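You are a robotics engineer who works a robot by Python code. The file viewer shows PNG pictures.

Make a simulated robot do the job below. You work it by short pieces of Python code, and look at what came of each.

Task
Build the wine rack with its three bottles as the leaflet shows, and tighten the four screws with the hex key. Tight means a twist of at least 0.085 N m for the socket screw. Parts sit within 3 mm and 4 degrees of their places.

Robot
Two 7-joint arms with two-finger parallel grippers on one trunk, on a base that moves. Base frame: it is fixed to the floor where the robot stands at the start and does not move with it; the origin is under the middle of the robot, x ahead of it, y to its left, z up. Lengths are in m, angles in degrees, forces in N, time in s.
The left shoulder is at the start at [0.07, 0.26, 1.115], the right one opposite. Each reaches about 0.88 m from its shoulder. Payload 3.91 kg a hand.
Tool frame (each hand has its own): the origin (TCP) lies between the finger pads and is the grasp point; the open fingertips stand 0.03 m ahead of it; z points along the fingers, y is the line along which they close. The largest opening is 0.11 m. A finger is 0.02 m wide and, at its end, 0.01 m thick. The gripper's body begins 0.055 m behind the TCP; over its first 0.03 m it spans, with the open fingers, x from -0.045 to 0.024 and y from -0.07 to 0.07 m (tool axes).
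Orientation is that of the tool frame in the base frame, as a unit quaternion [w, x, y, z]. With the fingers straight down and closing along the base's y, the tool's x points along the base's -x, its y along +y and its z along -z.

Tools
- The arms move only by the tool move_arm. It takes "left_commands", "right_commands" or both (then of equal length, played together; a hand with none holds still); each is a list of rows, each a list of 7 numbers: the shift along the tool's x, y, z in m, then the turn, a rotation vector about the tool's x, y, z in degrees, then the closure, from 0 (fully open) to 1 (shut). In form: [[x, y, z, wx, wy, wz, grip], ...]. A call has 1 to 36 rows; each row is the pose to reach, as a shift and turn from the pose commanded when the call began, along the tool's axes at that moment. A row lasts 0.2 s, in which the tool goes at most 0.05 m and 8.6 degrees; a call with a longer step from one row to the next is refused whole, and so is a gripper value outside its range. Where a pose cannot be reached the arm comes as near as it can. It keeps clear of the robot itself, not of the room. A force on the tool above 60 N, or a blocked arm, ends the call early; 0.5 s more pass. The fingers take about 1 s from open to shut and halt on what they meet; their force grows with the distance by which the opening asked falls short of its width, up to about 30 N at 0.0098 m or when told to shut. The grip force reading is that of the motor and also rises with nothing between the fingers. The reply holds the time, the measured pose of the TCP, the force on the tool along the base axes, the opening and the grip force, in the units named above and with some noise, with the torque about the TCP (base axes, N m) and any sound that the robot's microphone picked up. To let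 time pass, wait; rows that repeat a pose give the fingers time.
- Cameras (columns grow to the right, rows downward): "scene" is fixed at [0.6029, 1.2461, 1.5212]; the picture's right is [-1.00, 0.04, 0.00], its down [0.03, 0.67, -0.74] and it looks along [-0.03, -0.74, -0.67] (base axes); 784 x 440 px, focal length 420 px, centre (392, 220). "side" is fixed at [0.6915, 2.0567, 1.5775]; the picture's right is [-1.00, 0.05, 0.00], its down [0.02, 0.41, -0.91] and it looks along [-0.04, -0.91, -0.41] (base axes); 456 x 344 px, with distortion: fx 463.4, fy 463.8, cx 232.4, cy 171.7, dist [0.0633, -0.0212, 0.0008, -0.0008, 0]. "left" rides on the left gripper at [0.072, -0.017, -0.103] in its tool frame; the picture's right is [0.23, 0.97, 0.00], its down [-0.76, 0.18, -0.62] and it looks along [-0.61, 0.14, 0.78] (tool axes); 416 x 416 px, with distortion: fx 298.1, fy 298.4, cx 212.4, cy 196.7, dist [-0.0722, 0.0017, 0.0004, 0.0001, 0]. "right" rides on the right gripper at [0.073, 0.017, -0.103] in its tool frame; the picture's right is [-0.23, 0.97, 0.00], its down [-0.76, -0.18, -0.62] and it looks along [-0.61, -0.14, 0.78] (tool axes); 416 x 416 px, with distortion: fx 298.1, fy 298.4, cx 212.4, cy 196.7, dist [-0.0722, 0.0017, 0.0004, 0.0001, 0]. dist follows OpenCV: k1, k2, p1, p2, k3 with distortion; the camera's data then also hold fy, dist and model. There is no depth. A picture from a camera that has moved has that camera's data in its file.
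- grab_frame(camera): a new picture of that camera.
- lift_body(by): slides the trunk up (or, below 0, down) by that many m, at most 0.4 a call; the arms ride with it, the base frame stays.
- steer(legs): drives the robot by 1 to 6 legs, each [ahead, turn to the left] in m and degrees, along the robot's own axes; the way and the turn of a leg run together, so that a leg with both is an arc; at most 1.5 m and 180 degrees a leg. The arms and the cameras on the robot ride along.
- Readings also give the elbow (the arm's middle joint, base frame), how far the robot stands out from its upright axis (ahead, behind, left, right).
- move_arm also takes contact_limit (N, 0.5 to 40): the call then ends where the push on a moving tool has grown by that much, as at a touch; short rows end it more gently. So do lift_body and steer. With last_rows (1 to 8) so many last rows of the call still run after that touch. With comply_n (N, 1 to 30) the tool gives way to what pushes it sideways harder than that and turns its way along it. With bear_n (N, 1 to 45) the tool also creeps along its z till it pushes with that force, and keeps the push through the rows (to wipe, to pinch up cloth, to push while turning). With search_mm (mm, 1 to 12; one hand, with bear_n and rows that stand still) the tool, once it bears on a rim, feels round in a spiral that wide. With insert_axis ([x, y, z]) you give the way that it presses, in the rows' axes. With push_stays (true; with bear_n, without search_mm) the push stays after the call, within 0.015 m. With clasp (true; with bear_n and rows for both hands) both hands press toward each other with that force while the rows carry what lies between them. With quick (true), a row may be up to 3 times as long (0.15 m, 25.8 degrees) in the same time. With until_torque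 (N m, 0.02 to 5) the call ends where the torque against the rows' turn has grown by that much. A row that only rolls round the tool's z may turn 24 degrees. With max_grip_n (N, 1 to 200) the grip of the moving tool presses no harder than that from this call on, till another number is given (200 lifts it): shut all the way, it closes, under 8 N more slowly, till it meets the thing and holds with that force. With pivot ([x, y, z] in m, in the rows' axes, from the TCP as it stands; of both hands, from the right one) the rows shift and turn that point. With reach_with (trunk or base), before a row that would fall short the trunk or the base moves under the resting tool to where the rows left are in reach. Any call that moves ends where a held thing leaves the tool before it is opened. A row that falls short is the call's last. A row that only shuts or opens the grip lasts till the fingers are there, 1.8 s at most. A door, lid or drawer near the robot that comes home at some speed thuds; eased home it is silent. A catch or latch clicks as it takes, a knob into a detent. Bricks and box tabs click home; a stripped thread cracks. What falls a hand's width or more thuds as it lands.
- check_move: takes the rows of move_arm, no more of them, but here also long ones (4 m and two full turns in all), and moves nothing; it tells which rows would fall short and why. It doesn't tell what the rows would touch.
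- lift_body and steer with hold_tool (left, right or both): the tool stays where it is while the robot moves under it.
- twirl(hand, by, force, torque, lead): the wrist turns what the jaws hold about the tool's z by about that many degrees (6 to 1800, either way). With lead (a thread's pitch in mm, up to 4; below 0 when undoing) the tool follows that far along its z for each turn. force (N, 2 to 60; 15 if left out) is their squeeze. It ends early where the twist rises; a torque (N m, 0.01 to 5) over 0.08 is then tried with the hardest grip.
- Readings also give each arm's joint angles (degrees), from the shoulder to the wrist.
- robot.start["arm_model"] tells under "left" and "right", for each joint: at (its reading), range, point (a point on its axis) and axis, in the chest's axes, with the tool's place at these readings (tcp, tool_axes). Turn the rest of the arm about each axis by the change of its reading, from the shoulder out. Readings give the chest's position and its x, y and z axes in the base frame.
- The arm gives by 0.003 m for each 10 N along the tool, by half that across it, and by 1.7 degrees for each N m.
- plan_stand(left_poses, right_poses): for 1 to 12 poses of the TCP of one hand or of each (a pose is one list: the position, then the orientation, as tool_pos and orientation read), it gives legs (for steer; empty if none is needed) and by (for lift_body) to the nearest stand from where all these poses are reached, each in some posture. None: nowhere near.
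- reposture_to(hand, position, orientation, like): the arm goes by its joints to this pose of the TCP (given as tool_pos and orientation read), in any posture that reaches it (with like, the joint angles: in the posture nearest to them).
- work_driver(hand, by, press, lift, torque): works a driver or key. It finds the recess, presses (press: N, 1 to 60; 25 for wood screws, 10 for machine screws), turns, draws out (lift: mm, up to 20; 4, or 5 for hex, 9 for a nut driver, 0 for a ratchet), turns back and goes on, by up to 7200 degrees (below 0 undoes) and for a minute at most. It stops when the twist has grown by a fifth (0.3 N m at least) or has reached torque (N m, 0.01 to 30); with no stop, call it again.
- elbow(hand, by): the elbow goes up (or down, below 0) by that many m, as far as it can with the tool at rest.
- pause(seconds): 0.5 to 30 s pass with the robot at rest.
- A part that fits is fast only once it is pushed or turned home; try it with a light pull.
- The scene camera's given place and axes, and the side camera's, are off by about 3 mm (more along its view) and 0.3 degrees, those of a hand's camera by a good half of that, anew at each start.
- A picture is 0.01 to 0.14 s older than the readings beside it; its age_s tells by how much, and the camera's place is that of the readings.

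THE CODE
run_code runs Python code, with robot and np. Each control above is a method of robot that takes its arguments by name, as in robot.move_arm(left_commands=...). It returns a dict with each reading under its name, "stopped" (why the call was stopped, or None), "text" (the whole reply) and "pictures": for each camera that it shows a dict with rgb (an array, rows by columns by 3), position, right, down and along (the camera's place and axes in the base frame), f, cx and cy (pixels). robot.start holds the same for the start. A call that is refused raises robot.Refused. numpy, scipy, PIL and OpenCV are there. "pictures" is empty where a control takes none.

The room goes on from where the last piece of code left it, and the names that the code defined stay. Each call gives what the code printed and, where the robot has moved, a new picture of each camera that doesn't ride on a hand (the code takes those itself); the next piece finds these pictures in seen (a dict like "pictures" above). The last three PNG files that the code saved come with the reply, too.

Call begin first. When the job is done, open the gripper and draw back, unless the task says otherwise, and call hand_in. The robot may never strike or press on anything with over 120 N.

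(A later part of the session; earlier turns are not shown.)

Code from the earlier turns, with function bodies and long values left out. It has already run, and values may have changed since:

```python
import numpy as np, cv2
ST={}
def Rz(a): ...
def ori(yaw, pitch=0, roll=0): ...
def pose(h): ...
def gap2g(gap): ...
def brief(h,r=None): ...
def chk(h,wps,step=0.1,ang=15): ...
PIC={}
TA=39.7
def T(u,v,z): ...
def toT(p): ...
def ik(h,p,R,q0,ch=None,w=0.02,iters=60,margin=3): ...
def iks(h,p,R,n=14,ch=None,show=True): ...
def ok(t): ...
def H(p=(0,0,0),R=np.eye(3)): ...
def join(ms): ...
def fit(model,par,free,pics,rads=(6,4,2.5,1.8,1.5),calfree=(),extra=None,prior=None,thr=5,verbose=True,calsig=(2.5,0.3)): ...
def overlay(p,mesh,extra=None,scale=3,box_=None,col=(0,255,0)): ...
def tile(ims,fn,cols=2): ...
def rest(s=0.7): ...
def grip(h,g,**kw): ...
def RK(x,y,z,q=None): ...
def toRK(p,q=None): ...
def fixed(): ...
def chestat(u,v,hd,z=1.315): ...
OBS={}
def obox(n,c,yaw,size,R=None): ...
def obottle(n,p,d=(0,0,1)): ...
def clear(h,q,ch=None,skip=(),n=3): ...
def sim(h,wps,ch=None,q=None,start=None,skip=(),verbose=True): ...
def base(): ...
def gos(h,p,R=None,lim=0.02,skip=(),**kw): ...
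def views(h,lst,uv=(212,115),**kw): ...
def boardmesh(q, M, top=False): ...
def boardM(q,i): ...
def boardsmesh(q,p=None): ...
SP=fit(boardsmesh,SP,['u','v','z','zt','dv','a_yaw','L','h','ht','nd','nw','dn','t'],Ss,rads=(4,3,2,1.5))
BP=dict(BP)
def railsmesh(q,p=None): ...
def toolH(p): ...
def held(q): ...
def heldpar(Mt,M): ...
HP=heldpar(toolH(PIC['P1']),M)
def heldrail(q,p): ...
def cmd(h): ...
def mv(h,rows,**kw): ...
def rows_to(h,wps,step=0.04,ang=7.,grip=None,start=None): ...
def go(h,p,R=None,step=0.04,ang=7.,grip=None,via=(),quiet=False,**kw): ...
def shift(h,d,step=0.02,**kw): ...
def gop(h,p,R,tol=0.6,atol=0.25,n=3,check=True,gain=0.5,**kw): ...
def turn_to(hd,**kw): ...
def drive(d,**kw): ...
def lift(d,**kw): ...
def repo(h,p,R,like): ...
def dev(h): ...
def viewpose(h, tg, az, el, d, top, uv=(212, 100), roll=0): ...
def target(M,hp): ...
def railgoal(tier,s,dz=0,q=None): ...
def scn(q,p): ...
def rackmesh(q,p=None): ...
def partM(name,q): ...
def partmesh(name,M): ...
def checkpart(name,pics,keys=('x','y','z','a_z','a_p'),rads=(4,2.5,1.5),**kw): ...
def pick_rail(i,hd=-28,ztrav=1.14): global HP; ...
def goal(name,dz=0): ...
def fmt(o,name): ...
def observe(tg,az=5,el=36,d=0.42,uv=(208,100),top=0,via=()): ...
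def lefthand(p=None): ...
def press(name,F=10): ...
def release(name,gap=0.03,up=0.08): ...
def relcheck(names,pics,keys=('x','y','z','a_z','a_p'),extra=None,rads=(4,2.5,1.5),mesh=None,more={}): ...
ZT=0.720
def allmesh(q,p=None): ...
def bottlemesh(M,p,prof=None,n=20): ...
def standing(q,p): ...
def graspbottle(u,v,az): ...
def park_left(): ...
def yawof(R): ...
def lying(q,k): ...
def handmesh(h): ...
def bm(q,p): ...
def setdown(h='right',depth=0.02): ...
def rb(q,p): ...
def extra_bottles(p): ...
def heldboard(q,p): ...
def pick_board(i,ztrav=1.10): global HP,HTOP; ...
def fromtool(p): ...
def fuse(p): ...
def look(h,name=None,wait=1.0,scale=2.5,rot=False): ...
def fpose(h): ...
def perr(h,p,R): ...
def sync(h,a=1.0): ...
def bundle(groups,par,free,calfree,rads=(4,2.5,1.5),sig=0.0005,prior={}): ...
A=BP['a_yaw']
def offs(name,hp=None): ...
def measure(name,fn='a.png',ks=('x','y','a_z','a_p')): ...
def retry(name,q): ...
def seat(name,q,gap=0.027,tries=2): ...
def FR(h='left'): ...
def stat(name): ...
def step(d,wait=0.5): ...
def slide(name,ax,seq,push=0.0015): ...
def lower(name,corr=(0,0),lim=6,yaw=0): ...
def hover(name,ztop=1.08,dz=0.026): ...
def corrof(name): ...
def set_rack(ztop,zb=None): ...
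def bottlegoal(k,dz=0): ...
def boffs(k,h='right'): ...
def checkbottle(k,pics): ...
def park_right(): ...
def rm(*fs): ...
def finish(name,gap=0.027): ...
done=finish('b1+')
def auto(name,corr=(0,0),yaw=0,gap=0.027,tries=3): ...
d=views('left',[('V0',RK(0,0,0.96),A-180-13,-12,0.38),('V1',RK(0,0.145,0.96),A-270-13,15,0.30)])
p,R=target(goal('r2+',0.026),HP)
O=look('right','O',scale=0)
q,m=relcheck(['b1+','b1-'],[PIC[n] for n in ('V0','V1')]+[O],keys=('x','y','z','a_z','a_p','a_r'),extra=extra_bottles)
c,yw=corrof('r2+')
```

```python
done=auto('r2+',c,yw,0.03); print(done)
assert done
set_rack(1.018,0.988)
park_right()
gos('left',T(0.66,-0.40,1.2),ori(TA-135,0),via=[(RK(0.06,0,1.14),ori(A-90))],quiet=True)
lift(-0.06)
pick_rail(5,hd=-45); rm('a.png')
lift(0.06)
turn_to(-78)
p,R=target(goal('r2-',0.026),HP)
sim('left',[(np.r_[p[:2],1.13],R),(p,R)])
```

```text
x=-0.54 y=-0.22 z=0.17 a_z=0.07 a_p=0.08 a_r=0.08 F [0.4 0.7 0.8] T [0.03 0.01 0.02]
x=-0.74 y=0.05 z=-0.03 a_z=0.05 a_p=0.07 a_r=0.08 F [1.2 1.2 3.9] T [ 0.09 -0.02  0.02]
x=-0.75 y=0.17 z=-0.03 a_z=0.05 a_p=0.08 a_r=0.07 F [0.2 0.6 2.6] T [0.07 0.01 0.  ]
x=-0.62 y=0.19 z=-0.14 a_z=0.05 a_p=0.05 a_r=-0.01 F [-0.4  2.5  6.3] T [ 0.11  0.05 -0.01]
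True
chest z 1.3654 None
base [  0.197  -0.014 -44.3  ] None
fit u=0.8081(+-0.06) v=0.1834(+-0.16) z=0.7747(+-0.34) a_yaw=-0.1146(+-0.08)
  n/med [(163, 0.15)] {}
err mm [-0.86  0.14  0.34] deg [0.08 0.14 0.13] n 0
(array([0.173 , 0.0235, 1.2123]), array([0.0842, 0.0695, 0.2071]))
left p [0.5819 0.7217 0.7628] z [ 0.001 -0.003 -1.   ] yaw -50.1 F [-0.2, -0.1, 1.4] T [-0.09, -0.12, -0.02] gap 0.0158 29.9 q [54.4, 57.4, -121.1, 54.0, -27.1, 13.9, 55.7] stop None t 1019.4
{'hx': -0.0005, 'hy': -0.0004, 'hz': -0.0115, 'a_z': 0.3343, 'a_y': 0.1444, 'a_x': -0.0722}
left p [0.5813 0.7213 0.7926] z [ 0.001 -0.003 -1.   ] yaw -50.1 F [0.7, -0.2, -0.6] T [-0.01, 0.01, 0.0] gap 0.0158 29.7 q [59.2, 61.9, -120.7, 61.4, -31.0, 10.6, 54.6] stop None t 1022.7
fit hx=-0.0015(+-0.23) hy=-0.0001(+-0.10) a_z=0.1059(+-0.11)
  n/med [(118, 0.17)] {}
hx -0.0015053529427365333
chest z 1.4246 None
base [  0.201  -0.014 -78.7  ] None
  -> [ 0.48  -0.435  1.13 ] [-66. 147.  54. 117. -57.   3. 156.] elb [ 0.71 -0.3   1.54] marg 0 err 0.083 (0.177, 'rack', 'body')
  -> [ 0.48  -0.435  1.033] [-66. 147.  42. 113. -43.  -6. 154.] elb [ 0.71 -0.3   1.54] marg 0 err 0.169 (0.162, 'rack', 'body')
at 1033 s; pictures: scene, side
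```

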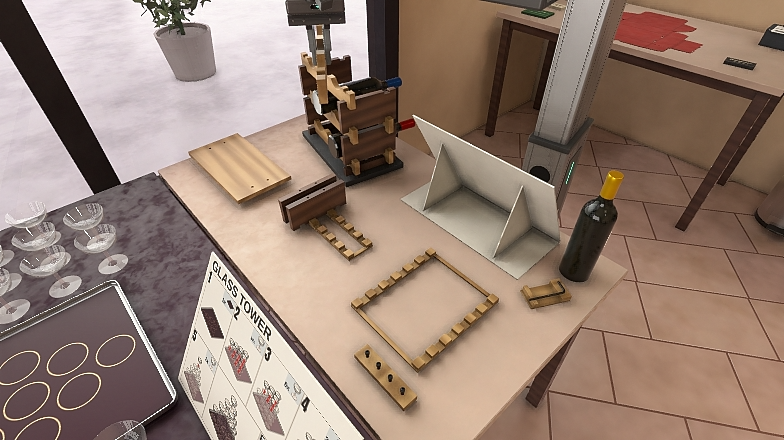

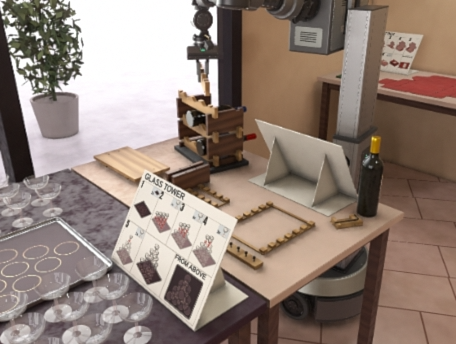

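```python
brief('left'); print(toT(pose('left')[0]))
print(chk('left',[(np.r_[p[:2],1.13],R),(p,R)],0.05,10))
iks('left',*pose('left'),n=16)
iks('left',p,R,n=16)
```

```text
left p [0.7169 0.3548 1.1985] z [ 0.    -0.003 -1.   ] yaw -84.4 F [0.5, 0.1, -1.7] T [0.03, -0.01, -0.04] gap 0.0158 29.8 q [28.2, 101.1, -29.0, 130.3, -83.3, 7.2, 80.1] stop None t 1033.2
[ 0.7782 -0.1849  1.1985]
left hand would fall short: row 7, 8, 9, 10 (row 7: joint 1, 2 at its end (1 is at the shoulder); short by 0.023 m and 1.0 degrees; another posture of the arm reaches the last pose; with reach_with the robot looks for a place from which the rows are in reach)
[  2. 119. -26. 130. -54.   8.  80.] elbow [0.8  0.01 1.6 ] margin 14
[ 21. 105. -26. 130. -77.   7.  80.] elbow [0.83 0.04 1.51] margin 7
[131.  17. 117. 130.  36.   8.  83.] elbow [ 0.66 -0.27  1.65] margin 14
[  85.   27. -110.  106.  -69.  -10.  145.] elbow [ 0.68 -0.35  1.38] margin 15
at 1033 s; pictures: scene, side
```

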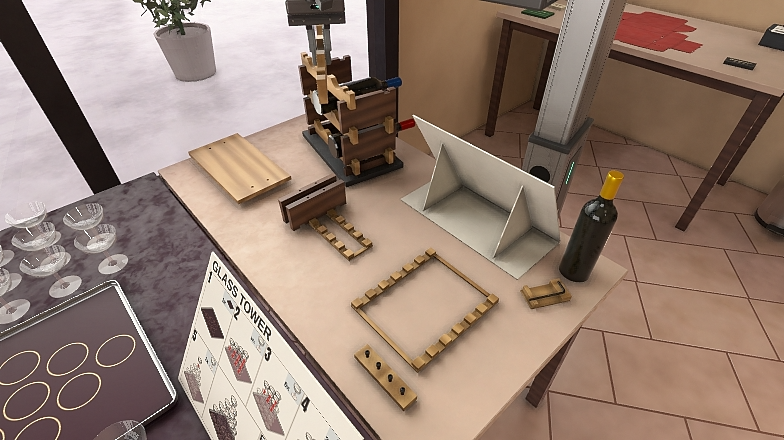

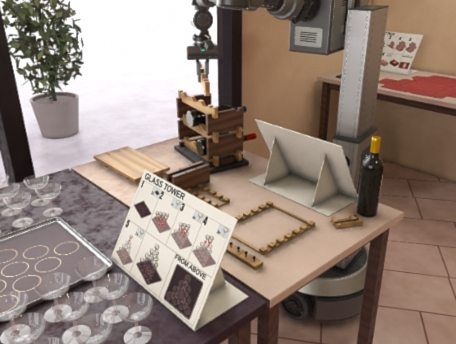

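```python
w=[(T(0.86,-0.12,0.96),ori(TA-100)),(T(0.84,-0.36,0.99),ori(TA-100)),(T(0.78,-0.42,1.13),ori(A-90)),(np.r_[p[:2],1.13],R),(p,R)]
sim('left',w)
t=chk('left',w,0.06,10); print(t)
if ok(t):
    go('left',*w[2],via=w[:2],step=0.03)
```

```text
-> [ 0.86 -0.12  0.96] [ 13.  92. -65.  99. -39.  -6.  74.] elb [0.84 0.02 1.41] marg 9 err 0.0 (0.186, 'boards', 'body')
  -> [ 0.84 -0.36  0.99] [ 50.  62. -60.  72. -79. -15.  73.] elb [ 0.81 -0.13  1.31] marg 5 err 0.0 (0.128, 'rack', 'body')
  -> [ 0.78 -0.42  1.13] [ 90.  59. -95.  86. -84.   0.  94.] elb [ 0.81 -0.19  1.42] marg 0 err 0.006 (0.141, 'rack', 'body')
  -> [ 0.48  -0.435  1.13 ] [  97.   29. -108.  115.  -74.    0.  153.] elb [ 0.69 -0.34  1.46] marg 0 err 0.0 (0.163, 'rack', 'body')
  -> [ 0.48  -0.435  1.033] [  87.   27. -113.  107.  -67.  -10.  146.] elb [ 0.68 -0.35  1.39] marg 12 err 0.0 (0.066, 'rack', 'body')
every row is in reach
left p [0.8702 0.172  1.1283] z [ 0.001 -0.003 -1.   ] yaw -61.3 F [-0.2, 0.9, -1.3] T [0.04, -0.03, 0.0] gap 0.0158 30.7 q [92.3, 58.6, -100.3, 86.3, -81.6, 1.7, 95.4] stop None t 1040.1
at 1040 s; pictures: scene, side
```

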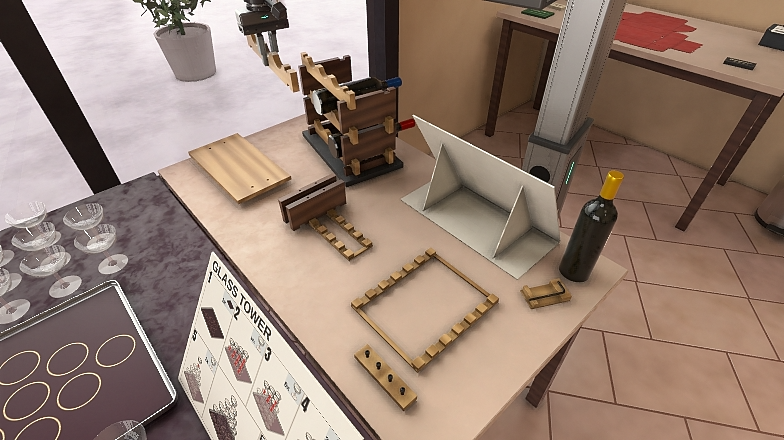

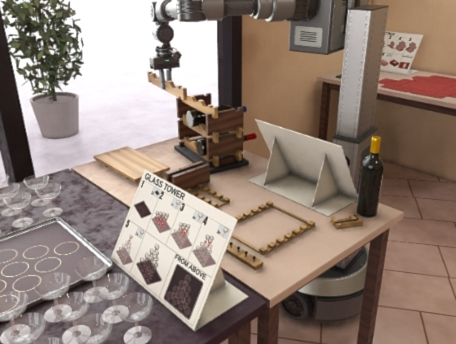

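```python
hover('r2-',ztop=1.12); brief('left')
c,yw=corrof('r2-'); print(c,yw)
done=auto('r2-',c,yw,0.03); print(done)
if done:
    gos('left',RK(0.0,0.0,1.17),ori(A-160),grip=0.0,quiet=True)
    d=views('left',[('V0',RK(0,0,0.99),A-180-13,-12,0.38),('V1',RK(0,0.13,1.0),A-270-13,15,0.30)])
    observe(RK(-0.06,0,0.98),az=5,el=15,d=0.38,uv=(208,80),via=[(T(0.15,-0.52,1.14),ori(TA+20,20))])
    O=look('right','O',scale=0)
    q,m=relcheck(['r2+','r2-'],[PIC[n] for n in d]+[O],extra=extra_bottles)
    overlay(O,m(q,O),extra=extra_bottles(O),scale=3,box_=(0,0,416,200)).rotate(180).save('a.png')
    park_right()
```

```text
err mm [-1.63  0.33  0.53] deg [-0.08  0.04  0.02] n 2
left p [ 0.6488 -0.0279  1.0324] z [ 0.002 -0.001 -1.   ] yaw -61.3 F [0.1, 0.1, -1.3] T [0.01, 0.0, -0.01] gap 0.0158 29.9 q [87.5, 26.5, -113.9, 106.5, -66.5, -9.2, 146.3] stop None t 1048.8
[-0.0008  0.0006] 0.01349399011085285
x=-2.61 y=-0.63 z=8.05 a_z=0.04 a_p=-0.00 a_r=0.10 F [ 2.4  0.8 -0.3] T [ 0.04 -0.03 -0.02]
x=-2.08 y=-0.77 z=7.23 a_z=0.10 a_p=0.12 a_r=0.23 F [2.8 0.9 5.8] T [0.03 0.02 0.01]
follow [1.1 0. ]
x=-0.79 y=-0.66 z=0.90 a_z=0.05 a_p=0.07 a_r=0.06 F [-0.5  0.2 -1.5] T [ 0.   -0.01  0.02]
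x=-0.77 y=-0.87 z=0.89 a_z=-0.00 a_p=0.07 a_r=0.04 F [-2.   1.7  3.9] T [0.1  0.05 0.08]
x=-0.85 y=-0.91 z=0.90 a_z=-0.00 a_p=0.07 a_r=0.07 F [0.6 0.3 4.3] T [0.1 0.  0. ]
x=-0.95 y=-0.95 z=0.81 a_z=0.00 a_p=0.07 a_r=0.10 F [0.5 0.9 9.8] T [ 0.13 -0.   -0.01]
True
V0 [ 0.568 -0.443  1.245] [ 122.   32. -122.  118.  -74.    9.   46.] [(0.271, 'rack', 'body')]
V1 [ 0.538 -0.403  1.152] [ 111.   26. -127.  112.  -68.   18.  -46.] [(0.184, 'rack', 'body')]
r2+ x=0.59 y=0.07 z=0.24 a_z=-0.03 a_p=0.22
r2- x=0.51 y=-0.57 z=0.32 a_z=0.03 a_p=-0.01
pic shifts [[-0.5, -0.2, 0.1, 0.16], [-0.0, -0.9, -0.4, 0.12], [-0.9, -0.8, -0.5, 0.28]]
at 1083 s; pictures: scene, side, a.png
```

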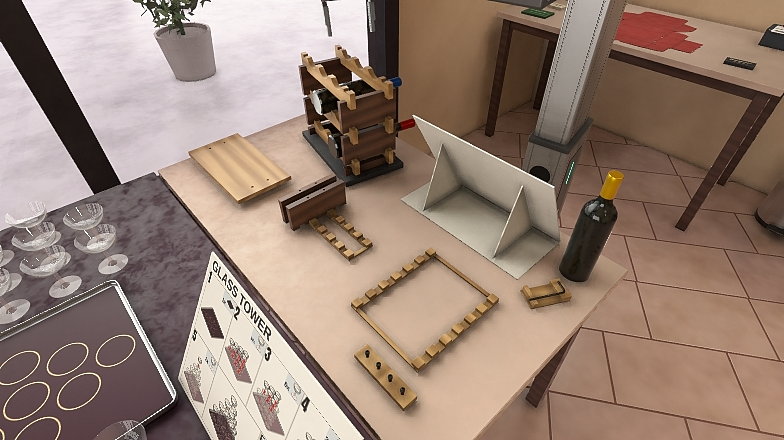

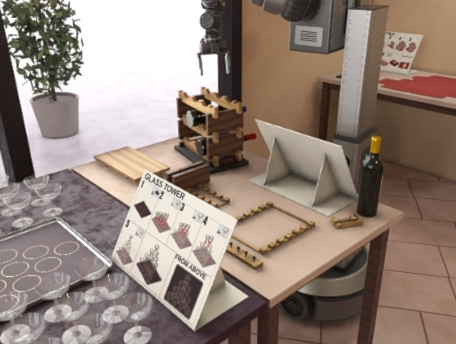

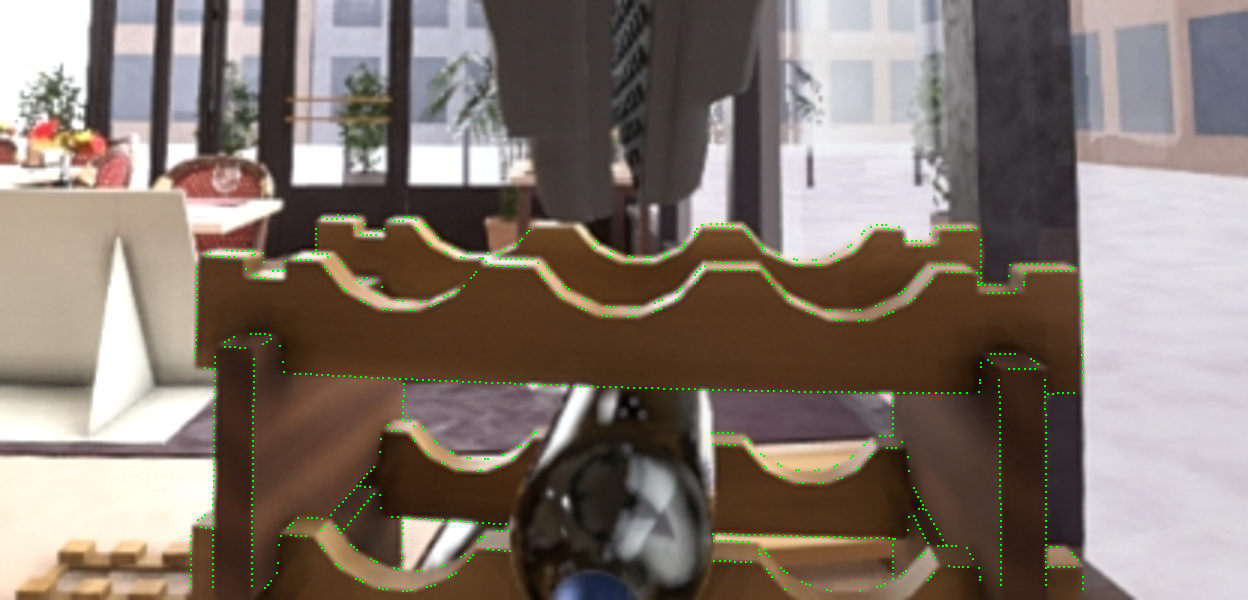

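```python
obox('boards',T(0.816,-0.252,ZT+0.045),TA-1,(0.182,0.06,0.09)); obox('rails',T(0.81,0.182,ZT+0.012),TA,(0.26,0.22,0.025)); obox('bholder',T(0.816,-0.17,ZT+0.012),TA,(0.08,0.28,0.025))
del OBS['yellow']
res=[]
for (u,v) in [(0.98,-0.05),(0.97,-0.15),(0.98,0.03)]:
  for az in (-15,5,25):
    for hd in (45,60,75):
      for cz in (1.36,):
        ch=chestat(0.2,-0.015,hd,cz); pg,Rg=graspbottle(u,v,az)
        q,e,pts,m=ik('right',pg,Rg,[25,57,-115,45,58,-15,-65],ch,w=0.005,iters=25)
        q2,e2,pts2,m2=ik('right',pg-0.06*Rg[:,2],Rg,q,ch,w=0.005,iters=20)
        if max(e,e2)<0.002: res.append((min(clear('right',q,ch,skip=('table',),n=1)[0],clear('right',q2,ch,skip=('table',),n=1)[0]),u,v,az,hd,q.round(0).tolist(),round(min(m,m2))))
for r_ in sorted(res,reverse=True)[:10]: print(r_)
obottle('yellow',T(0.466,0.36,ZT))
iks('right',T(0.466,0.36,1.0),ori(TA+200),n=6,ch=chestat(0.2,-0.015,75,1.42))
```

```text
((0.077, 'rails', 'body'), 0.98, 0.03, 25, 60, [27.0, 59.0, -107.0, 69.0, 57.0, -45.0, -80.0], 11)
((0.077, 'rails', 'body'), 0.98, 0.03, 25, 45, [40.0, 46.0, -108.0, 63.0, 44.0, -38.0, -85.0], 27)
((0.077, 'bholder', 'body'), 0.98, -0.05, -15, 75, [-10.0, 67.0, -64.0, 79.0, 27.0, -80.0, -44.0], 22)
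((0.077, 'bholder', 'body'), 0.98, -0.05, -15, 60, [21.0, 58.0, -87.0, 74.0, 37.0, -79.0, -64.0], 21)
((0.077, 'bholder', 'body'), 0.98, -0.05, -15, 45, [36.0, 43.0, -94.0, 64.0, 37.0, -74.0, -77.0], 26)
((0.072, 'rails', 'body'), 0.98, 0.03, 5, 75, [11.0, 66.0, -97.0, 76.0, 51.0, -71.0, -60.0], 3)
((0.072, 'rails', 'body'), 0.98, 0.03, 5, 60, [29.0, 56.0, -101.0, 72.0, 49.0, -66.0, -76.0], 4)
((0.072, 'rails', 'body'), 0.98, 0.03, 5, 45, [40.0, 41.0, -101.0, 63.0, 41.0, -59.0, -83.0], 23)
((0.072, 'rails', 'body'), 0.98, 0.03, -15, 75, [0.0, 63.0, -64.0, 77.0, 27.0, -83.0, -53.0], 19)
((0.072, 'rails', 'body'), 0.98, 0.03, -15, 60, [28.0, 51.0, -85.0, 69.0, 33.0, -82.0, -68.0], 19)
[  83.   21. -114.  109.  -66.  -15.   51.] elbow [0.67 0.3  1.36] margin 18
at 1083 s; pictures: none, as the robot has not moved
```

```python
park_left()
turn_to(75)
bu,bv=0.466,0.36; Rn=ori(TA+205)
sim('right',[(T(bu,bv,1.11),Rn),(T(bu,bv,0.993),Rn)],skip=('yellow',))
gos('right',T(bu,bv,1.11),Rn,grip=gap2g(0.065),skip=('yellow',),via=[(T(0.55,0.34,1.17),ori(TA+190))])
p=look('right','G0',scale=0)
q=fit(standing,dict(u=bu,v=bv,H=0.3,dr=0),['u','v'],[p],rads=(10,6,3,2))
overlay(p,standing(q,p),scale=1.5).save('a.png')
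```

```text
base [ 0.201 -0.014 73.6  ] None
  -> [0.466 0.36  1.11 ] [ 100.   20. -116.  118.  -66.   -2.   54.] elb [0.67 0.29 1.47] marg 4 err 0.0 (0.175, 'leaflet', 'body')
  -> [0.466 0.36  0.993] [  85.   18. -119.  106.  -61.  -13.   44.] elb [0.66 0.3  1.37] marg 19 err 0.0 (0.073, 'leaflet', 'body')
right p [0.1256 0.5745 1.1083] z [ 0.003 -0.001 -1.   ] yaw -115.6 F [0.1, -0.3, -0.3] T [0.01, 0.0, 0.0] gap 0.0653 0.0 q [101.2, 18.9, -119.1, 117.6, -62.7, -1.8, 54.2] stop None t 1098.1
fit u=0.4636(+-0.11) v=0.3619(+-0.10)
  n/med [(64, 0.23)] {}
at 1099 s; pictures: scene, side, a.png
```

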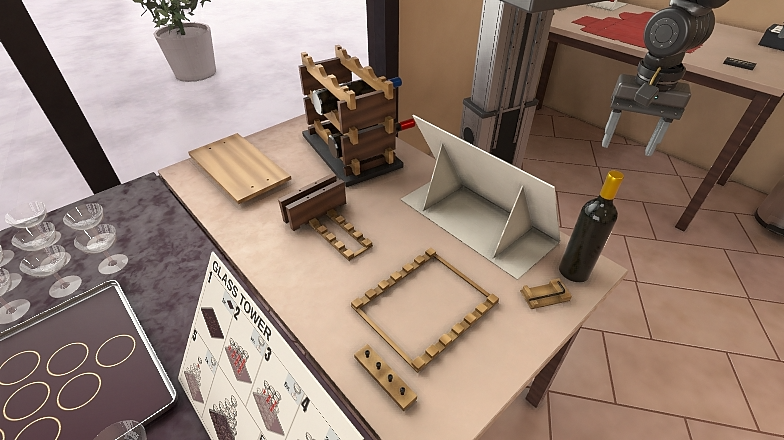

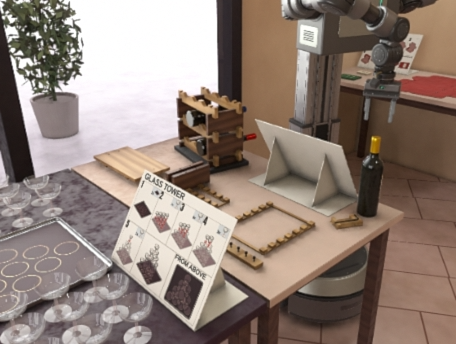

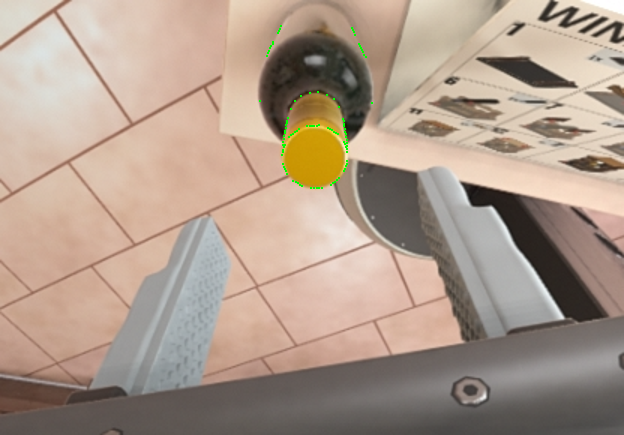

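```python
bu,bv=q['u'],q['v']; sync('right',0.7)
r=gos('right',T(bu,bv,0.993),Rn,step=0.01,contact_limit=4,skip=('yellow',)); rest(); print(perr('right',T(bu,bv,0.993),Rn)); assert not r['stopped']
grip('right',1.0); rest(1); zn=fpose('right')[0][2]
shift('right',[0,0,0.015],step=0.003); rest(2); brief('right'); assert ST['right_contact_force'][2]<-10
del OBS['yellow']
gos('right',T(0.76,0.30,1.08),Rn,via=[(T(bu,bv+0.01,1.09),Rn),(T(0.70,0.375,1.09),Rn)],step=0.02)
turn_to(50,hold_tool='right'); brief('right')
SPOT=(0.97,0.0); Rn=pose('right')[1]; Rn=ori(yawof(Rn))
w=[(T(*SPOT,1.08),Rn),(T(*SPOT,zn+0.012),Rn)]
sim('right',w)
gos('right',*w[1],via=w[:1],step=0.02); rest(1); sync('right',0.7)
gop('right',*w[1],n=1,tol=2,atol=0.3)
setdown('right'); print(toT(fpose('right')[0]),zn)
```

```text
right p [0.1273 0.5759 0.9936] z [ 0.001 -0.002 -1.   ] yaw -115.1 F [-0.2, 0.4, 0.1] T [0.0, -0.01, 0.04] gap 0.0653 0.1 q [88.8, 16.4, -124.7, 107.0, -56.5, -10.7, 46.0] stop None t 1104.1
(array([-1.0755, -1.3774, -0.9926]), array([ 0.0317,  0.0188, -0.198 ]))
right p [0.1258 0.5763 1.0076] z [-0.002 -0.001 -1.   ] yaw -115.2 F [0.7, 0.1, -11.5] T [-0.02, -0.03, 0.0] gap 0.0306 30.3 q [90.4, 16.9, -123.7, 108.9, -57.5, -10.1, 47.2] stop None t 1108.8
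right p [0.1258 0.5766 1.0074] z [-0.002 -0.001 -1.   ] yaw -115.2 F [-0.4, -0.9, -12.1] T [0.04, -0.03, 0.03] gap 0.0306 29.6 q [90.4, 16.9, -123.7, 108.9, -57.5, -10.1, 47.2] stop None t 1110.8
right p [0.3941 0.7196 1.0806] z [-0.002  0.003 -1.   ] yaw -115.1 F [0.4, -0.3, -11.9] T [0.03, -0.07, -0.02] gap 0.0306 29.5 q [100.0, 58.8, -122.9, 102.8, -64.9, -0.4, 0.7] stop None t 1116.2
base [ 0.2   -0.013 50.   ] None
right p [0.3923 0.7217 1.08  ] z [-0.001  0.002 -1.   ] yaw -114.9 F [-0.1, 0.3, -11.4] T [0.05, -0.01, 0.02] gap 0.0306 29.6 q [93.4, 20.1, -118.2, 73.9, -64.5, 10.2, -10.0] stop None t 1121.5
  -> [0.97 0.   1.08] [  93.   60. -117.   71.  -67.    9.  -52.] elb [ 0.82 -0.16  1.43] marg 17 err 0.0 (0.167, 'glassleaf', 'body')
  -> [0.97  0.    1.006] [  81.   56. -114.   64.  -59.    9.  -54.] elb [ 0.82 -0.14  1.38] marg 20 err 0.0 (0.103, 'glassleaf', 'cam')
right p [0.7466 0.6169 1.0046] z [-0.001  0.002 -1.   ] yaw -114.9 F [-0.2, -0.5, -12.9] T [0.03, -0.03, 0.0] gap 0.0306 29.5 q [84.5, 56.1, -121.0, 65.7, -55.6, 10.9, -51.5] stop None t 1127.3
err mm [-1.5   0.91  0.08] deg [-0.09 -0.09  0.04] n 0
right p [0.7477 0.6204 0.9943] z [-0.001  0.002 -1.   ] yaw -114.9 F [-0.6, 0.0, -12.0] T [0.03, -0.02, 0.01] gap 0.0306 29.9 q [83.0, 55.0, -120.8, 63.6, -54.6, 11.5, -51.9] stop stopped in row 17 (right hand): the force on the tool changed by as much as was asked; the commanded pose now lies on the row's line, as far along as the tool got t 1133.3
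right p [0.7474 0.62   0.997 ] z [-0.001  0.002 -1.   ] yaw -114.9 F [-0.4, 0.6, -11.5] T [0.05, -0.04, 0.04] gap 0.0306 30.1 q [83.1, 55.1, -120.8, 63.7, -54.8, 11.5, -51.9] stop None t 1134.0
[-0.1, 0.1, -11.4] [0.02, -0.08, 0.01] [0.7475 0.6194 0.995 ]
[0.9, 1.2, -5.0] [0.15, -0.11, -0.02] [0.7455 0.6183 0.9939]
[0.5, 1.9, -2.0] [0.04, -0.21, 0.0] [0.7477 0.6191 0.9956]
[0.1, 0.7, -1.2] [0.01, -0.08, 0.01] [0.7456 0.6198 0.9951]
[ 0.9699 -0.0002  0.9944] 0.9940815439264679
at 1139 s; pictures: scene, side
```

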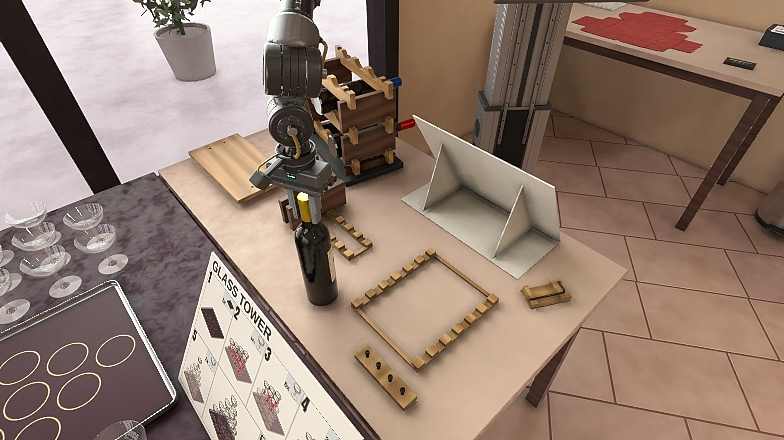

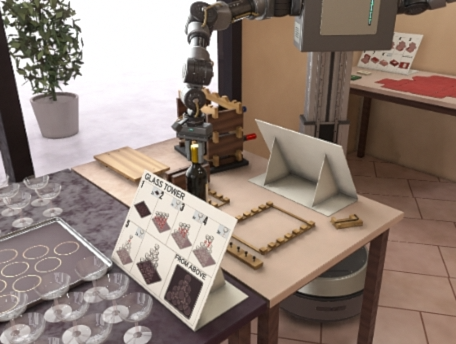

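```python
grip('right',gap2g(0.08)); rest(1)
shift('right',[0,0,0.10],step=0.02,quiet=True)
bu,bv=0.970,0.0; obottle('yellow',T(bu,bv,ZT)); AZ=25
pg,Rg=graspbottle(bu,bv,AZ); pre=pg-0.08*Rg[:,2]
w=[(T(0.90,-0.03,1.12),ori(TA+205,-35)),(T(0.87,-0.045,1.06),ori(TA+180+AZ,-65)),(pre+[0,0,0.12]-0.02*Rg[:,2],Rg),(pre,Rg)]
sim('right',w); sim('right',w+[(pg,Rg)],skip=('yellow',),verbose=False)
gos('right',*w[3],via=w[:3],grip=0.0,lim=0.03,step=0.025)
print(clear('right',ST['right_joint angles']))
p=look('right','G0',scale=0)
q=fit(standing,dict(u=bu,v=bv,H=0.3,dr=-0.0005),['u','v'],[p],rads=(8,5,3,2),prior={'u':0.001})
overlay(p,standing(q,p),scale=1.2).save('a.png')
```

```text
-> [ 0.9  -0.03  1.12] [  90.   85. -110.  120.  -50.  -39.  -41.] elb [ 0.77 -0.32  1.42] marg 19 err 0.0 (0.121, 'yellow', 'body')
  -> [ 0.87  -0.045  1.06 ] [  45.   73. -123.  118.   80.  -50. -122.] elb [ 0.77 -0.29  1.33] marg 4 err 0.0 (0.099, 'rack', 'fore')
  -> [ 0.881 -0.041  0.992] [  31.   64. -111.  100.   80.  -45. -115.] elb [ 0.75 -0.27  1.26] marg 4 err 0.0 (0.058, 'rack', 'fore')
  -> [ 0.898 -0.033  0.865] [  20.   49. -100.   66.   63.  -37.  -94.] elb [ 0.7  -0.23  1.18] marg 8 err 0.0 (0.052, 'rack', 'fore')
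right p [0.7118 0.5503 0.8665] z [ 0.407  0.848 -0.339] yaw -115.5 F [0.0, 0.1, -0.3] T [0.02, 0.0, -0.04] gap 0.1098 0.0 q [21.8, 49.2, -103.5, 66.3, 64.0, -39.3, -92.8] stop None t 1149.0
[(0.057, 'rack', 'fore'), (0.083, 'yellow', 'body'), (0.089, 'boards', 'fore')]
fit u=0.9667(+-0.16) v=-0.0010(+-0.09)
  n/med [(136, 0.25)] {}
at 1150 s; pictures: scene, side, a.png
```

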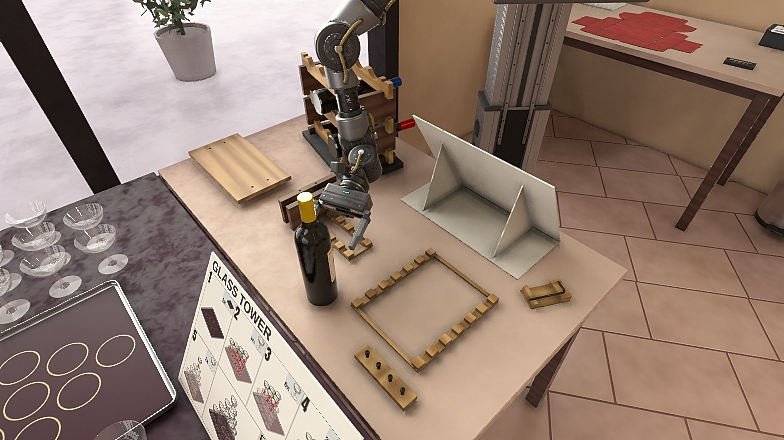

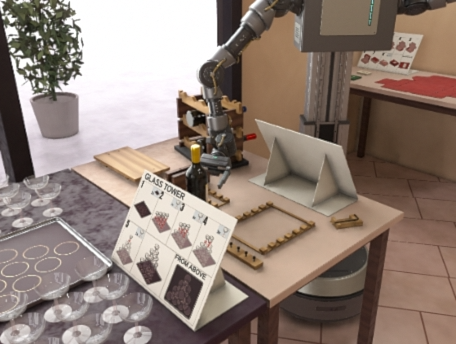

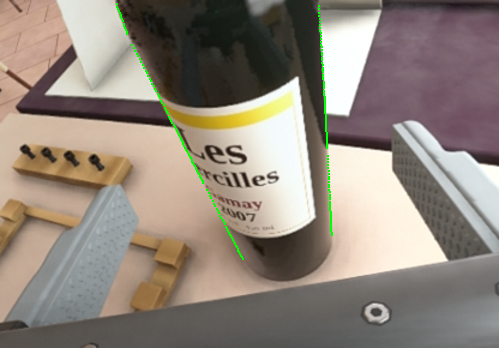

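```python
bu,bv=(q['u']+bu)/2,(q['v']*2+bv)/3; pg,Rg=graspbottle(bu,bv,AZ); sync('right',0.7)
r=gos('right',pg,Rg,step=0.01,contact_limit=4,skip=('yellow',),lim=0.01); rest(); print(perr('right',pg,Rg)); assert not r['stopped']
grip('right',1.0); rest(1); brief('right')
Mb=H(T(bu,bv,ZT),Rz(TA+AZ+180)); GB=np.linalg.inv(H(*fpose('right')))@Mb; print(GB); GB[1,3]=0
shift('right',[0,0,0.02],step=0.004); rest(1); del OBS['yellow']
w=[(T(0.95,-0.01,1.0),Rg),(T(0.88,-0.02,1.06),ori(TA+195,-35)),(T(0.82,0.0,1.10),ori(TA+170,0)),(T(0.80,0.02,1.14),ori(TA+130,15))]
sim('right',w); print(chk('right',w,0.06,10))
```

```text
right p [0.742  0.6127 0.8395] z [ 0.403  0.847 -0.346] yaw -115.4 F [0.7, 0.7, -0.2] T [-0.01, 0.02, 0.02] gap 0.1098 0.0 q [24.5, 41.9, -98.4, 44.4, 48.0, -29.5, -78.1] stop None t 1153.7
(array([ 0.9012,  2.4533, -1.5592]), array([ 0.1861, -0.0632, -0.0915]))
right p [0.7416 0.6128 0.8395] z [ 0.403  0.847 -0.346] yaw -115.4 F [-0.6, 2.4, 1.4] T [-0.02, -0.01, -0.01] gap 0.0737 30.1 q [24.5, 41.9, -98.4, 44.5, 48.0, -29.5, -78.2] stop None t 1157.0
[[-0.3451 -0.0008  0.9386 -0.1099]
 [ 0.0001  1.      0.0009  0.0001]
 [-0.9386  0.0004 -0.3451  0.0474]
 [ 0.      0.      0.      1.    ]]
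right p [0.7432 0.6136 0.858 ] z [ 0.398  0.848 -0.349] yaw -115.2 F [-0.5, 0.6, -13.1] T [-0.06, 0.05, -0.03] gap 0.0737 29.7 q [26.7, 45.9, -101.0, 52.8, 49.5, -33.2, -80.6] stop None t 1159.1
  -> [ 0.95 -0.01  1.  ] [  32.   66.  -97.   93.   56.  -43. -103.] elb [ 0.76 -0.27  1.28] marg 28 err 0.0 (0.108, 'rack', 'fore')
  -> [ 0.88 -0.02  1.06] [ 51.  77. -77. 118. -55. -51. -28.] elb [ 0.78 -0.29  1.37] marg 26 err 0.0 (0.145, 'rack', 'fore')
  -> [ 0.82 -0.    1.1 ] [ 75.  70. -84. 111. -84.  -8.  11.] elb [ 0.81 -0.23  1.39] marg 0 err 0.003 (0.249, 'leaflet', 'body')
  -> [0.8  0.02 1.14] [ 82.  75. -87. 113. -75.   6.  48.] elb [ 0.8  -0.26  1.42] marg 1 err 0.0 (0.266, 'leaflet', 'body')
every row is in reach
at 1160 s; pictures: scene, side
```

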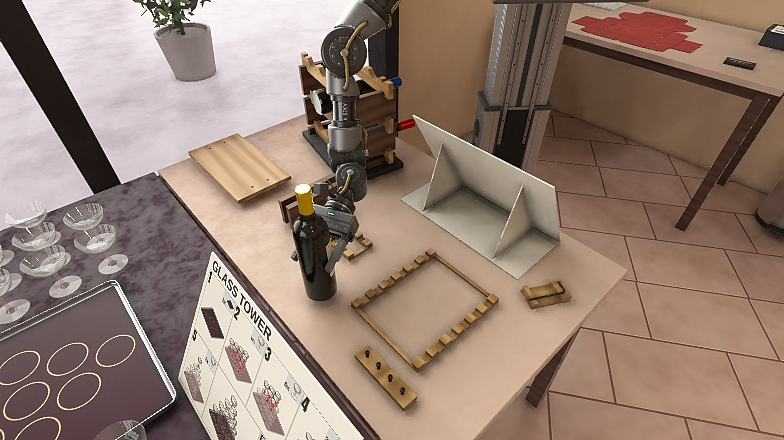

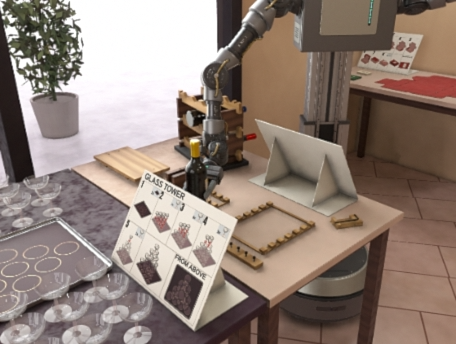

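```python
go('right',*w[3],via=w[:3],step=0.025,ang=4); rest(); brief('right')
assert ST['right_joint angles'][1]<88 and pose('right')[0][2]>1.13
turn_to(-22); print(toT(pose('right')[0]))
X=bottlegoal(2)@np.linalg.inv(GB); pp,Rp=X[:3,3],X[:3,:3]; print(toRK(pp))
w=[(np.r_[pp[:2],1.12],ori(A+35,20)),(pp+[0,0,0.06],Rp),(pp,Rp)]
sim('right',w)
gos('right',*w[1],via=w[:1],step=0.025,ang=4); rest(); sync('right',0.8)
gop('right',pp+[0,0,0.012],Rp,skip=('rack','table'),step=0.015,n=3,gain=0.6)
o=boffs(2); print(o)
S2,D2=fixed(); KB=2
ex=join([handmesh('right'),rackmesh(BP)])
q=fit(bm,o,['bx','bz','a_bp'],[S2],rads=(3,2,1.5),extra=ex)
overlay(S2,join([bm(o,S2),rackmesh(BP)]),extra=ex,scale=7,box_=(290,25,420,115)).save('a.png')
```

```text
right p [0.6036 0.5236 1.1413] z [-0.255  0.041 -0.966] yaw 169.7 F [-0.1, -0.4, -12.5] T [-0.01, -0.02, 0.02] gap 0.0737 30.1 q [92.7, 75.5, -100.2, 114.0, -71.6, 7.5, 48.8] stop None t 1168.5
right p [0.6035 0.5241 1.1412] z [-0.255  0.043 -0.966] yaw 169.8 F [0.2, 0.2, -12.5] T [-0.03, 0.01, -0.02] gap 0.0737 29.6 q [92.7, 75.5, -100.2, 114.0, -71.5, 7.5, 48.7] stop None t 1169.2
base [  0.196  -0.017 -21.5  ] None
[ 0.4216 -0.5759  1.1412]
[-0.0195 -0.0881  1.044 ]
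  -> [ 0.502 -0.53   1.12 ] [ 85.  67. -97. 117. -60.  -8.  92.] elb [ 0.21 -0.66  1.41] marg 16 err 0.0 (0.147, 'rack', 'body')
  -> [ 0.502 -0.53   1.104] [ 82.  63. -97. 122. -65. -25. 133.] elb [ 0.23 -0.66  1.4 ] marg 19 err 0.0 (0.131, 'rack', 'body')
  -> [ 0.502 -0.53   1.044] [ 73.  62. -98. 116. -55. -30. 125.] elb [ 0.23 -0.65  1.37] marg 22 err 0.0 (0.071, 'rack', 'body')
right p [ 0.7233 -0.0874  1.1056] z [ 0.304  0.17  -0.937] yaw 28.9 F [0.1, -0.5, -12.3] T [0.0, 0.0, -0.02] gap 0.0737 30.0 q [85.3, 63.3, -100.9, 122.3, -63.2, -24.5, 133.2] stop None t 1177.8
err mm [-0.13  0.02  0.32] deg [-0.1  -0.08 -0.22] n 2
{'bx': 9.92035876836439e-05, 'by': 0.0004051151778962925, 'bz': 0.011622077029207256, 'a_by': 0.22288902875538244, 'a_bp': 0.026164587894438353}
fit bx=-0.0009(+-0.67) bz=0.0129(+-0.84) a_bp=0.1131(+-0.26)
  n/med [(48, 0.23)] {}
at 1184 s; pictures: scene, side, a.png
```

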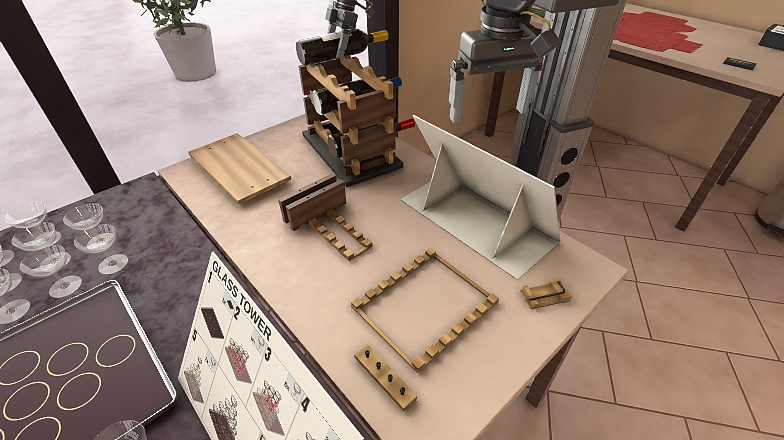

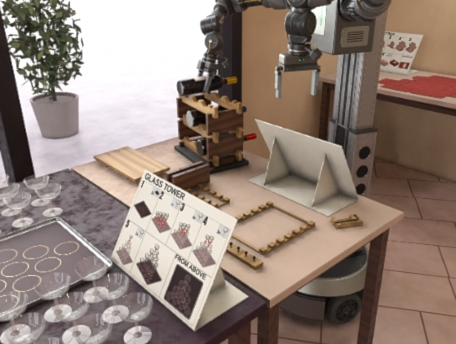

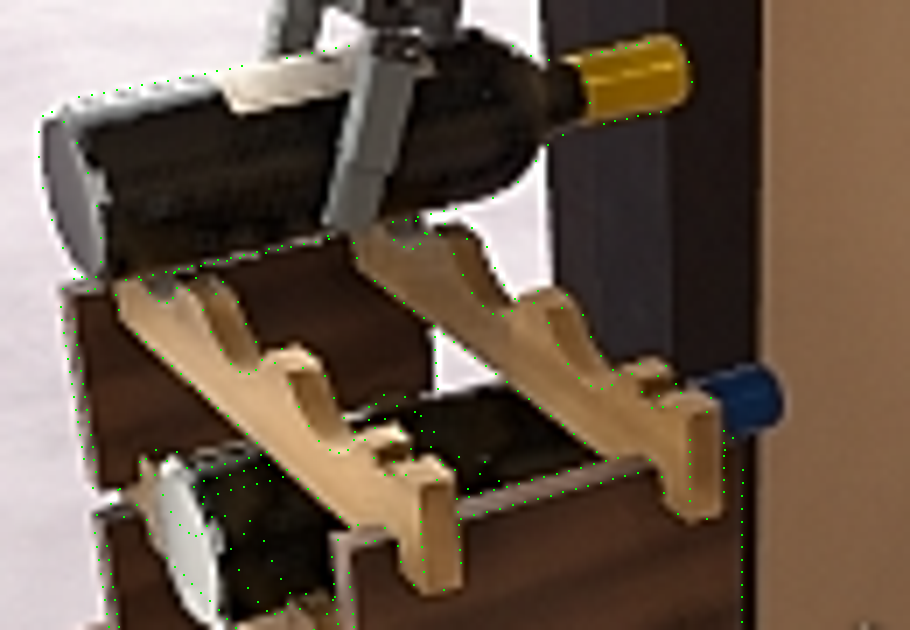

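```python
setdown(); print({k:round(float(v),4) for k,v in boffs(2).items()})
assert abs(boffs(2)['bz'])<0.004
grip('right',gap2g(0.09)); rest()
shift('right',[0,0,0.10],step=0.02,quiet=True)
LAID=[0,1,2]; set_rack(1.018,0.988)
d=views('right',[('V3',RK(-0.05,-0.088,1.04),A+90+13,-3,0.34)],uv=(200,75))
q=checkbottle(2,[PIC['V3']])
```

```text
right p [ 0.7258 -0.0878  1.0429] z [ 0.3    0.169 -0.939] yaw 29.0 F [-0.3, -0.1, -12.0] T [-0.05, 0.0, -0.03] gap 0.0737 29.9 q [75.7, 61.9, -101.7, 116.1, -53.3, -29.0, 124.7] stop stopped in row 19 (right hand): the force on the tool changed by as much as was asked; the commanded pose now lies on the row's line, as far along as the tool got t 1188.3
right p [ 0.7258 -0.0882  1.0444] z [ 0.3    0.169 -0.939] yaw 29.0 F [-0.3, 0.0, -12.9] T [0.0, 0.05, 0.0] gap 0.0737 30.1 q [75.9, 62.0, -101.6, 116.2, -53.6, -28.9, 124.8] stop None t 1189.0
[-0.2, 0.6, -10.8] [0.03, -0.01, 0.03] [ 0.7271 -0.0871  1.0417]
[3.1, 1.3, -3.6] [0.02, 0.02, -0.07] [ 0.7267 -0.0873  1.0416]
[3.6, 0.3, -1.0] [0.03, -0.02, 0.01] [ 0.7248 -0.0866  1.0421]
{'bx': -0.0004, 'by': 0.001, 'bz': -0.0017, 'a_by': 0.1659, 'a_bp': -0.2451}
V3 [ 0.456 -0.53   1.264] [ 130.   54. -126.  124.  -78.   15.   42.] [(0.236, 'laid2', 'body')]
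fit x=0.6990(+-0.07) y=-0.0007(+-0.08) bx=-0.0004(+-0.20) by=0.0006(+-0.25) bz=-0.0035(+-0.43) a_by=0.1575(+-0.06) a_bp=-0.0127(+-0.10)
  n/med [(737, 0.24)] {}
at 1202 s; pictures: scene, side, a.png
```

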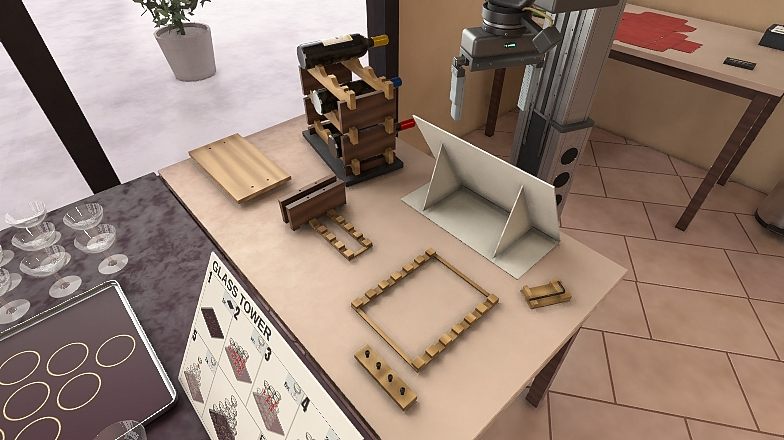

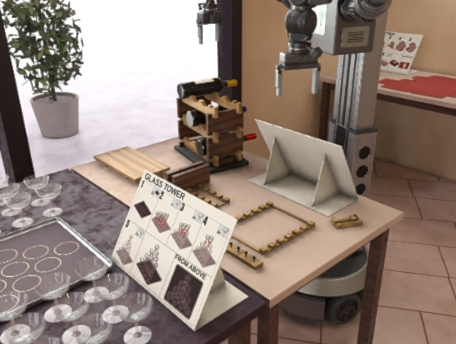

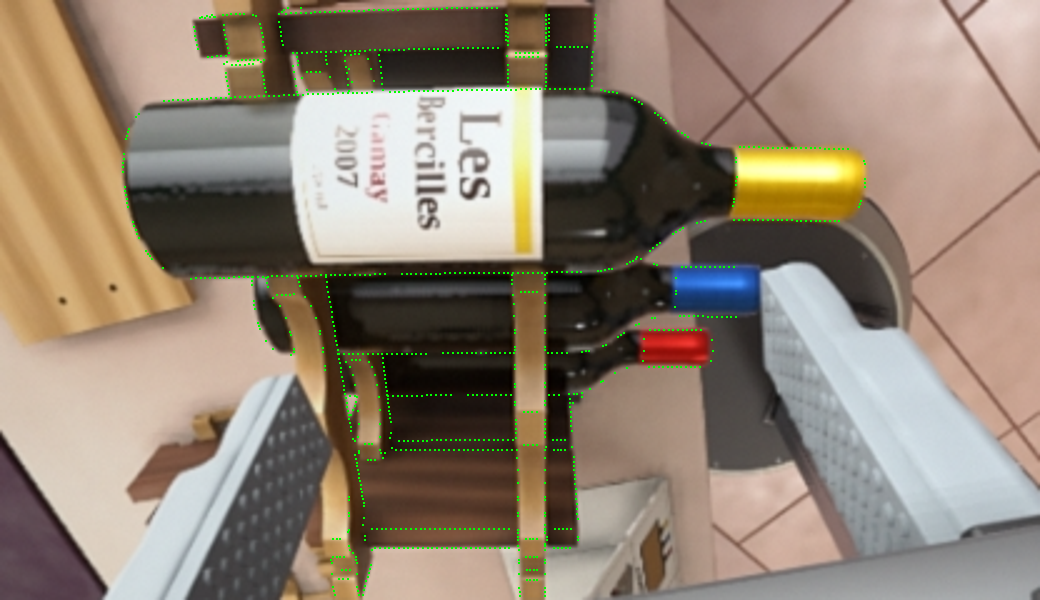

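```python
def circ(c,r,M,n=8,ax=2):
    a=np.linspace(0,2*np.pi,n,endpoint=False); r=r/np.cos(np.pi/n)**0.5
    V=np.c_[c[0]+r*np.cos(a),c[1]+r*np.sin(a),np.full(n,c[2])]@M[:3,:3].T+M[:3,3]
    return V,np.array([(i,(i+1)%n) for i in range(n)]),np.zeros((0,3),int)
_bm=boardmesh if '_bm' not in globals() else _bm
def boardmesh(q,M,top=False):
    m=_bm(q,M,top)
    if top: m=join([m]+[circ((s*q.get('hd',0.0265)+q.get('ho',0),0,0.0001),q.get('hr',0.0025),M,6) for s in(-1,1)])
    return m
def pick_board(i,dg=-0.001):
    global HP,HTOP
    HTOP=i<2
    def bM(q,i):
        M=boardM(q,i); M[:3,:3]=M[:3,:3]@Rz(180); return M
    M=bM(SP,i); yw=TA-180+SP['a_yaw']
    gos('left',M[:3,3]+[0,0,0.1],ori(yw),via=[(np.r_[M[:2,3],1.06],ori(yw))],grip=gap2g(0.025),quiet=True)
    p=look('left','P0',scale=0)
    q=fit(boardsmesh,dict(SP,hd=0.0265,ho=0.,hr=0.0025),['u','v','a_yaw','hd','ho','hr'],[p],rads=(5,3,2,2))
    M=bM(q,i); yw=TA-180+q['a_yaw']; tp=M[:3,3]
    assert np.linalg.norm(tp-bM(SP,i)[:3,3])<0.005
    sync('left',0.6)
    sk=('boards','table','bholder')
    gop('left',tp+[0,0,0.045],ori(yw),tol=0.9,atol=0.3,n=2,skip=sk)
    r=go('left',tp+[0,0,dg],ori(yw),step=0.005,contact_limit=5,quiet=True); rest(); print(perr('left',tp+[0,0,dg],ori(yw)))
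    assert not r['stopped']
    grip('left',1.0); p1=look('left','P1',scale=0); brief('left')
    assert 0.013<ST['left_finger_gap']<0.018
    HP=heldpar(toolH(p1),M); print({k:round(float(v),4) for k,v in HP.items()})
    HP.update(hy=0.,a_z=0.,a_x=0.)
    shift('left',[0,0,0.03],step=0.005,quiet=True); p2=look('left','P2',scale=0)
    h2=fit(heldboard,HP,['hx','hy','a_z'],[p2],rads=(6,4,3,2),thr=3)
    SP['have']=[k for k in SP.get('have',range(6)) if k!=i]
    shift('left',[0,0,0.12],quiet=True)
    tile([overlay(p,boardsmesh(dict(q,have=range(i+1))),scale=1.5),overlay(p2,heldboard(h2,p2),scale=1.5)],'a.png'); return h2
park_right()
turn_to(-78)
gos('left',T(0.78,-0.3,1.16),ori(TA-180),quiet=True)
h2=pick_board(1,dg=0.011)
```

```text
base [  0.198  -0.019 -77.1  ] None
fit u=0.8156(+-0.41) v=-0.1723(+-0.04) a_yaw=-0.6186(+-0.06) hd=0.0259(+-0.18) ho=-0.0007(+-0.45) hr=0.0030(+-0.13)
  n/med [(286, 0.18)] {}
err mm [-1.26  1.4  -0.11] deg [-0.03 -0.06 -0.06] n 1
(array([-0.0676,  0.7072,  1.1922]), array([ 0.0232,  0.02  , -0.0759]))
left p [0.7764 0.3418 0.8178] z [ 0.  0. -1.] yaw -140.8 F [-0.1, 0.2, 0.2] T [-0.02, -0.03, 0.01] gap 0.0156 29.8 q [55.6, 58.3, -120.9, 72.8, -27.4, -2.1, 5.1] stop None t 1221.4
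{'hx': 0.0003, 'hy': -0.0007, 'hz': 0.0097, 'a_z': 0.0761, 'a_y': -0.0075, 'a_x': 0.0515}
fit hx=0.0004(+-0.22) hy=-0.0003(+-0.05) a_z=0.2157(+-0.07)
  n/med [(112, 0.17)] {}
at 1226 s; pictures: scene, side, a.png
```

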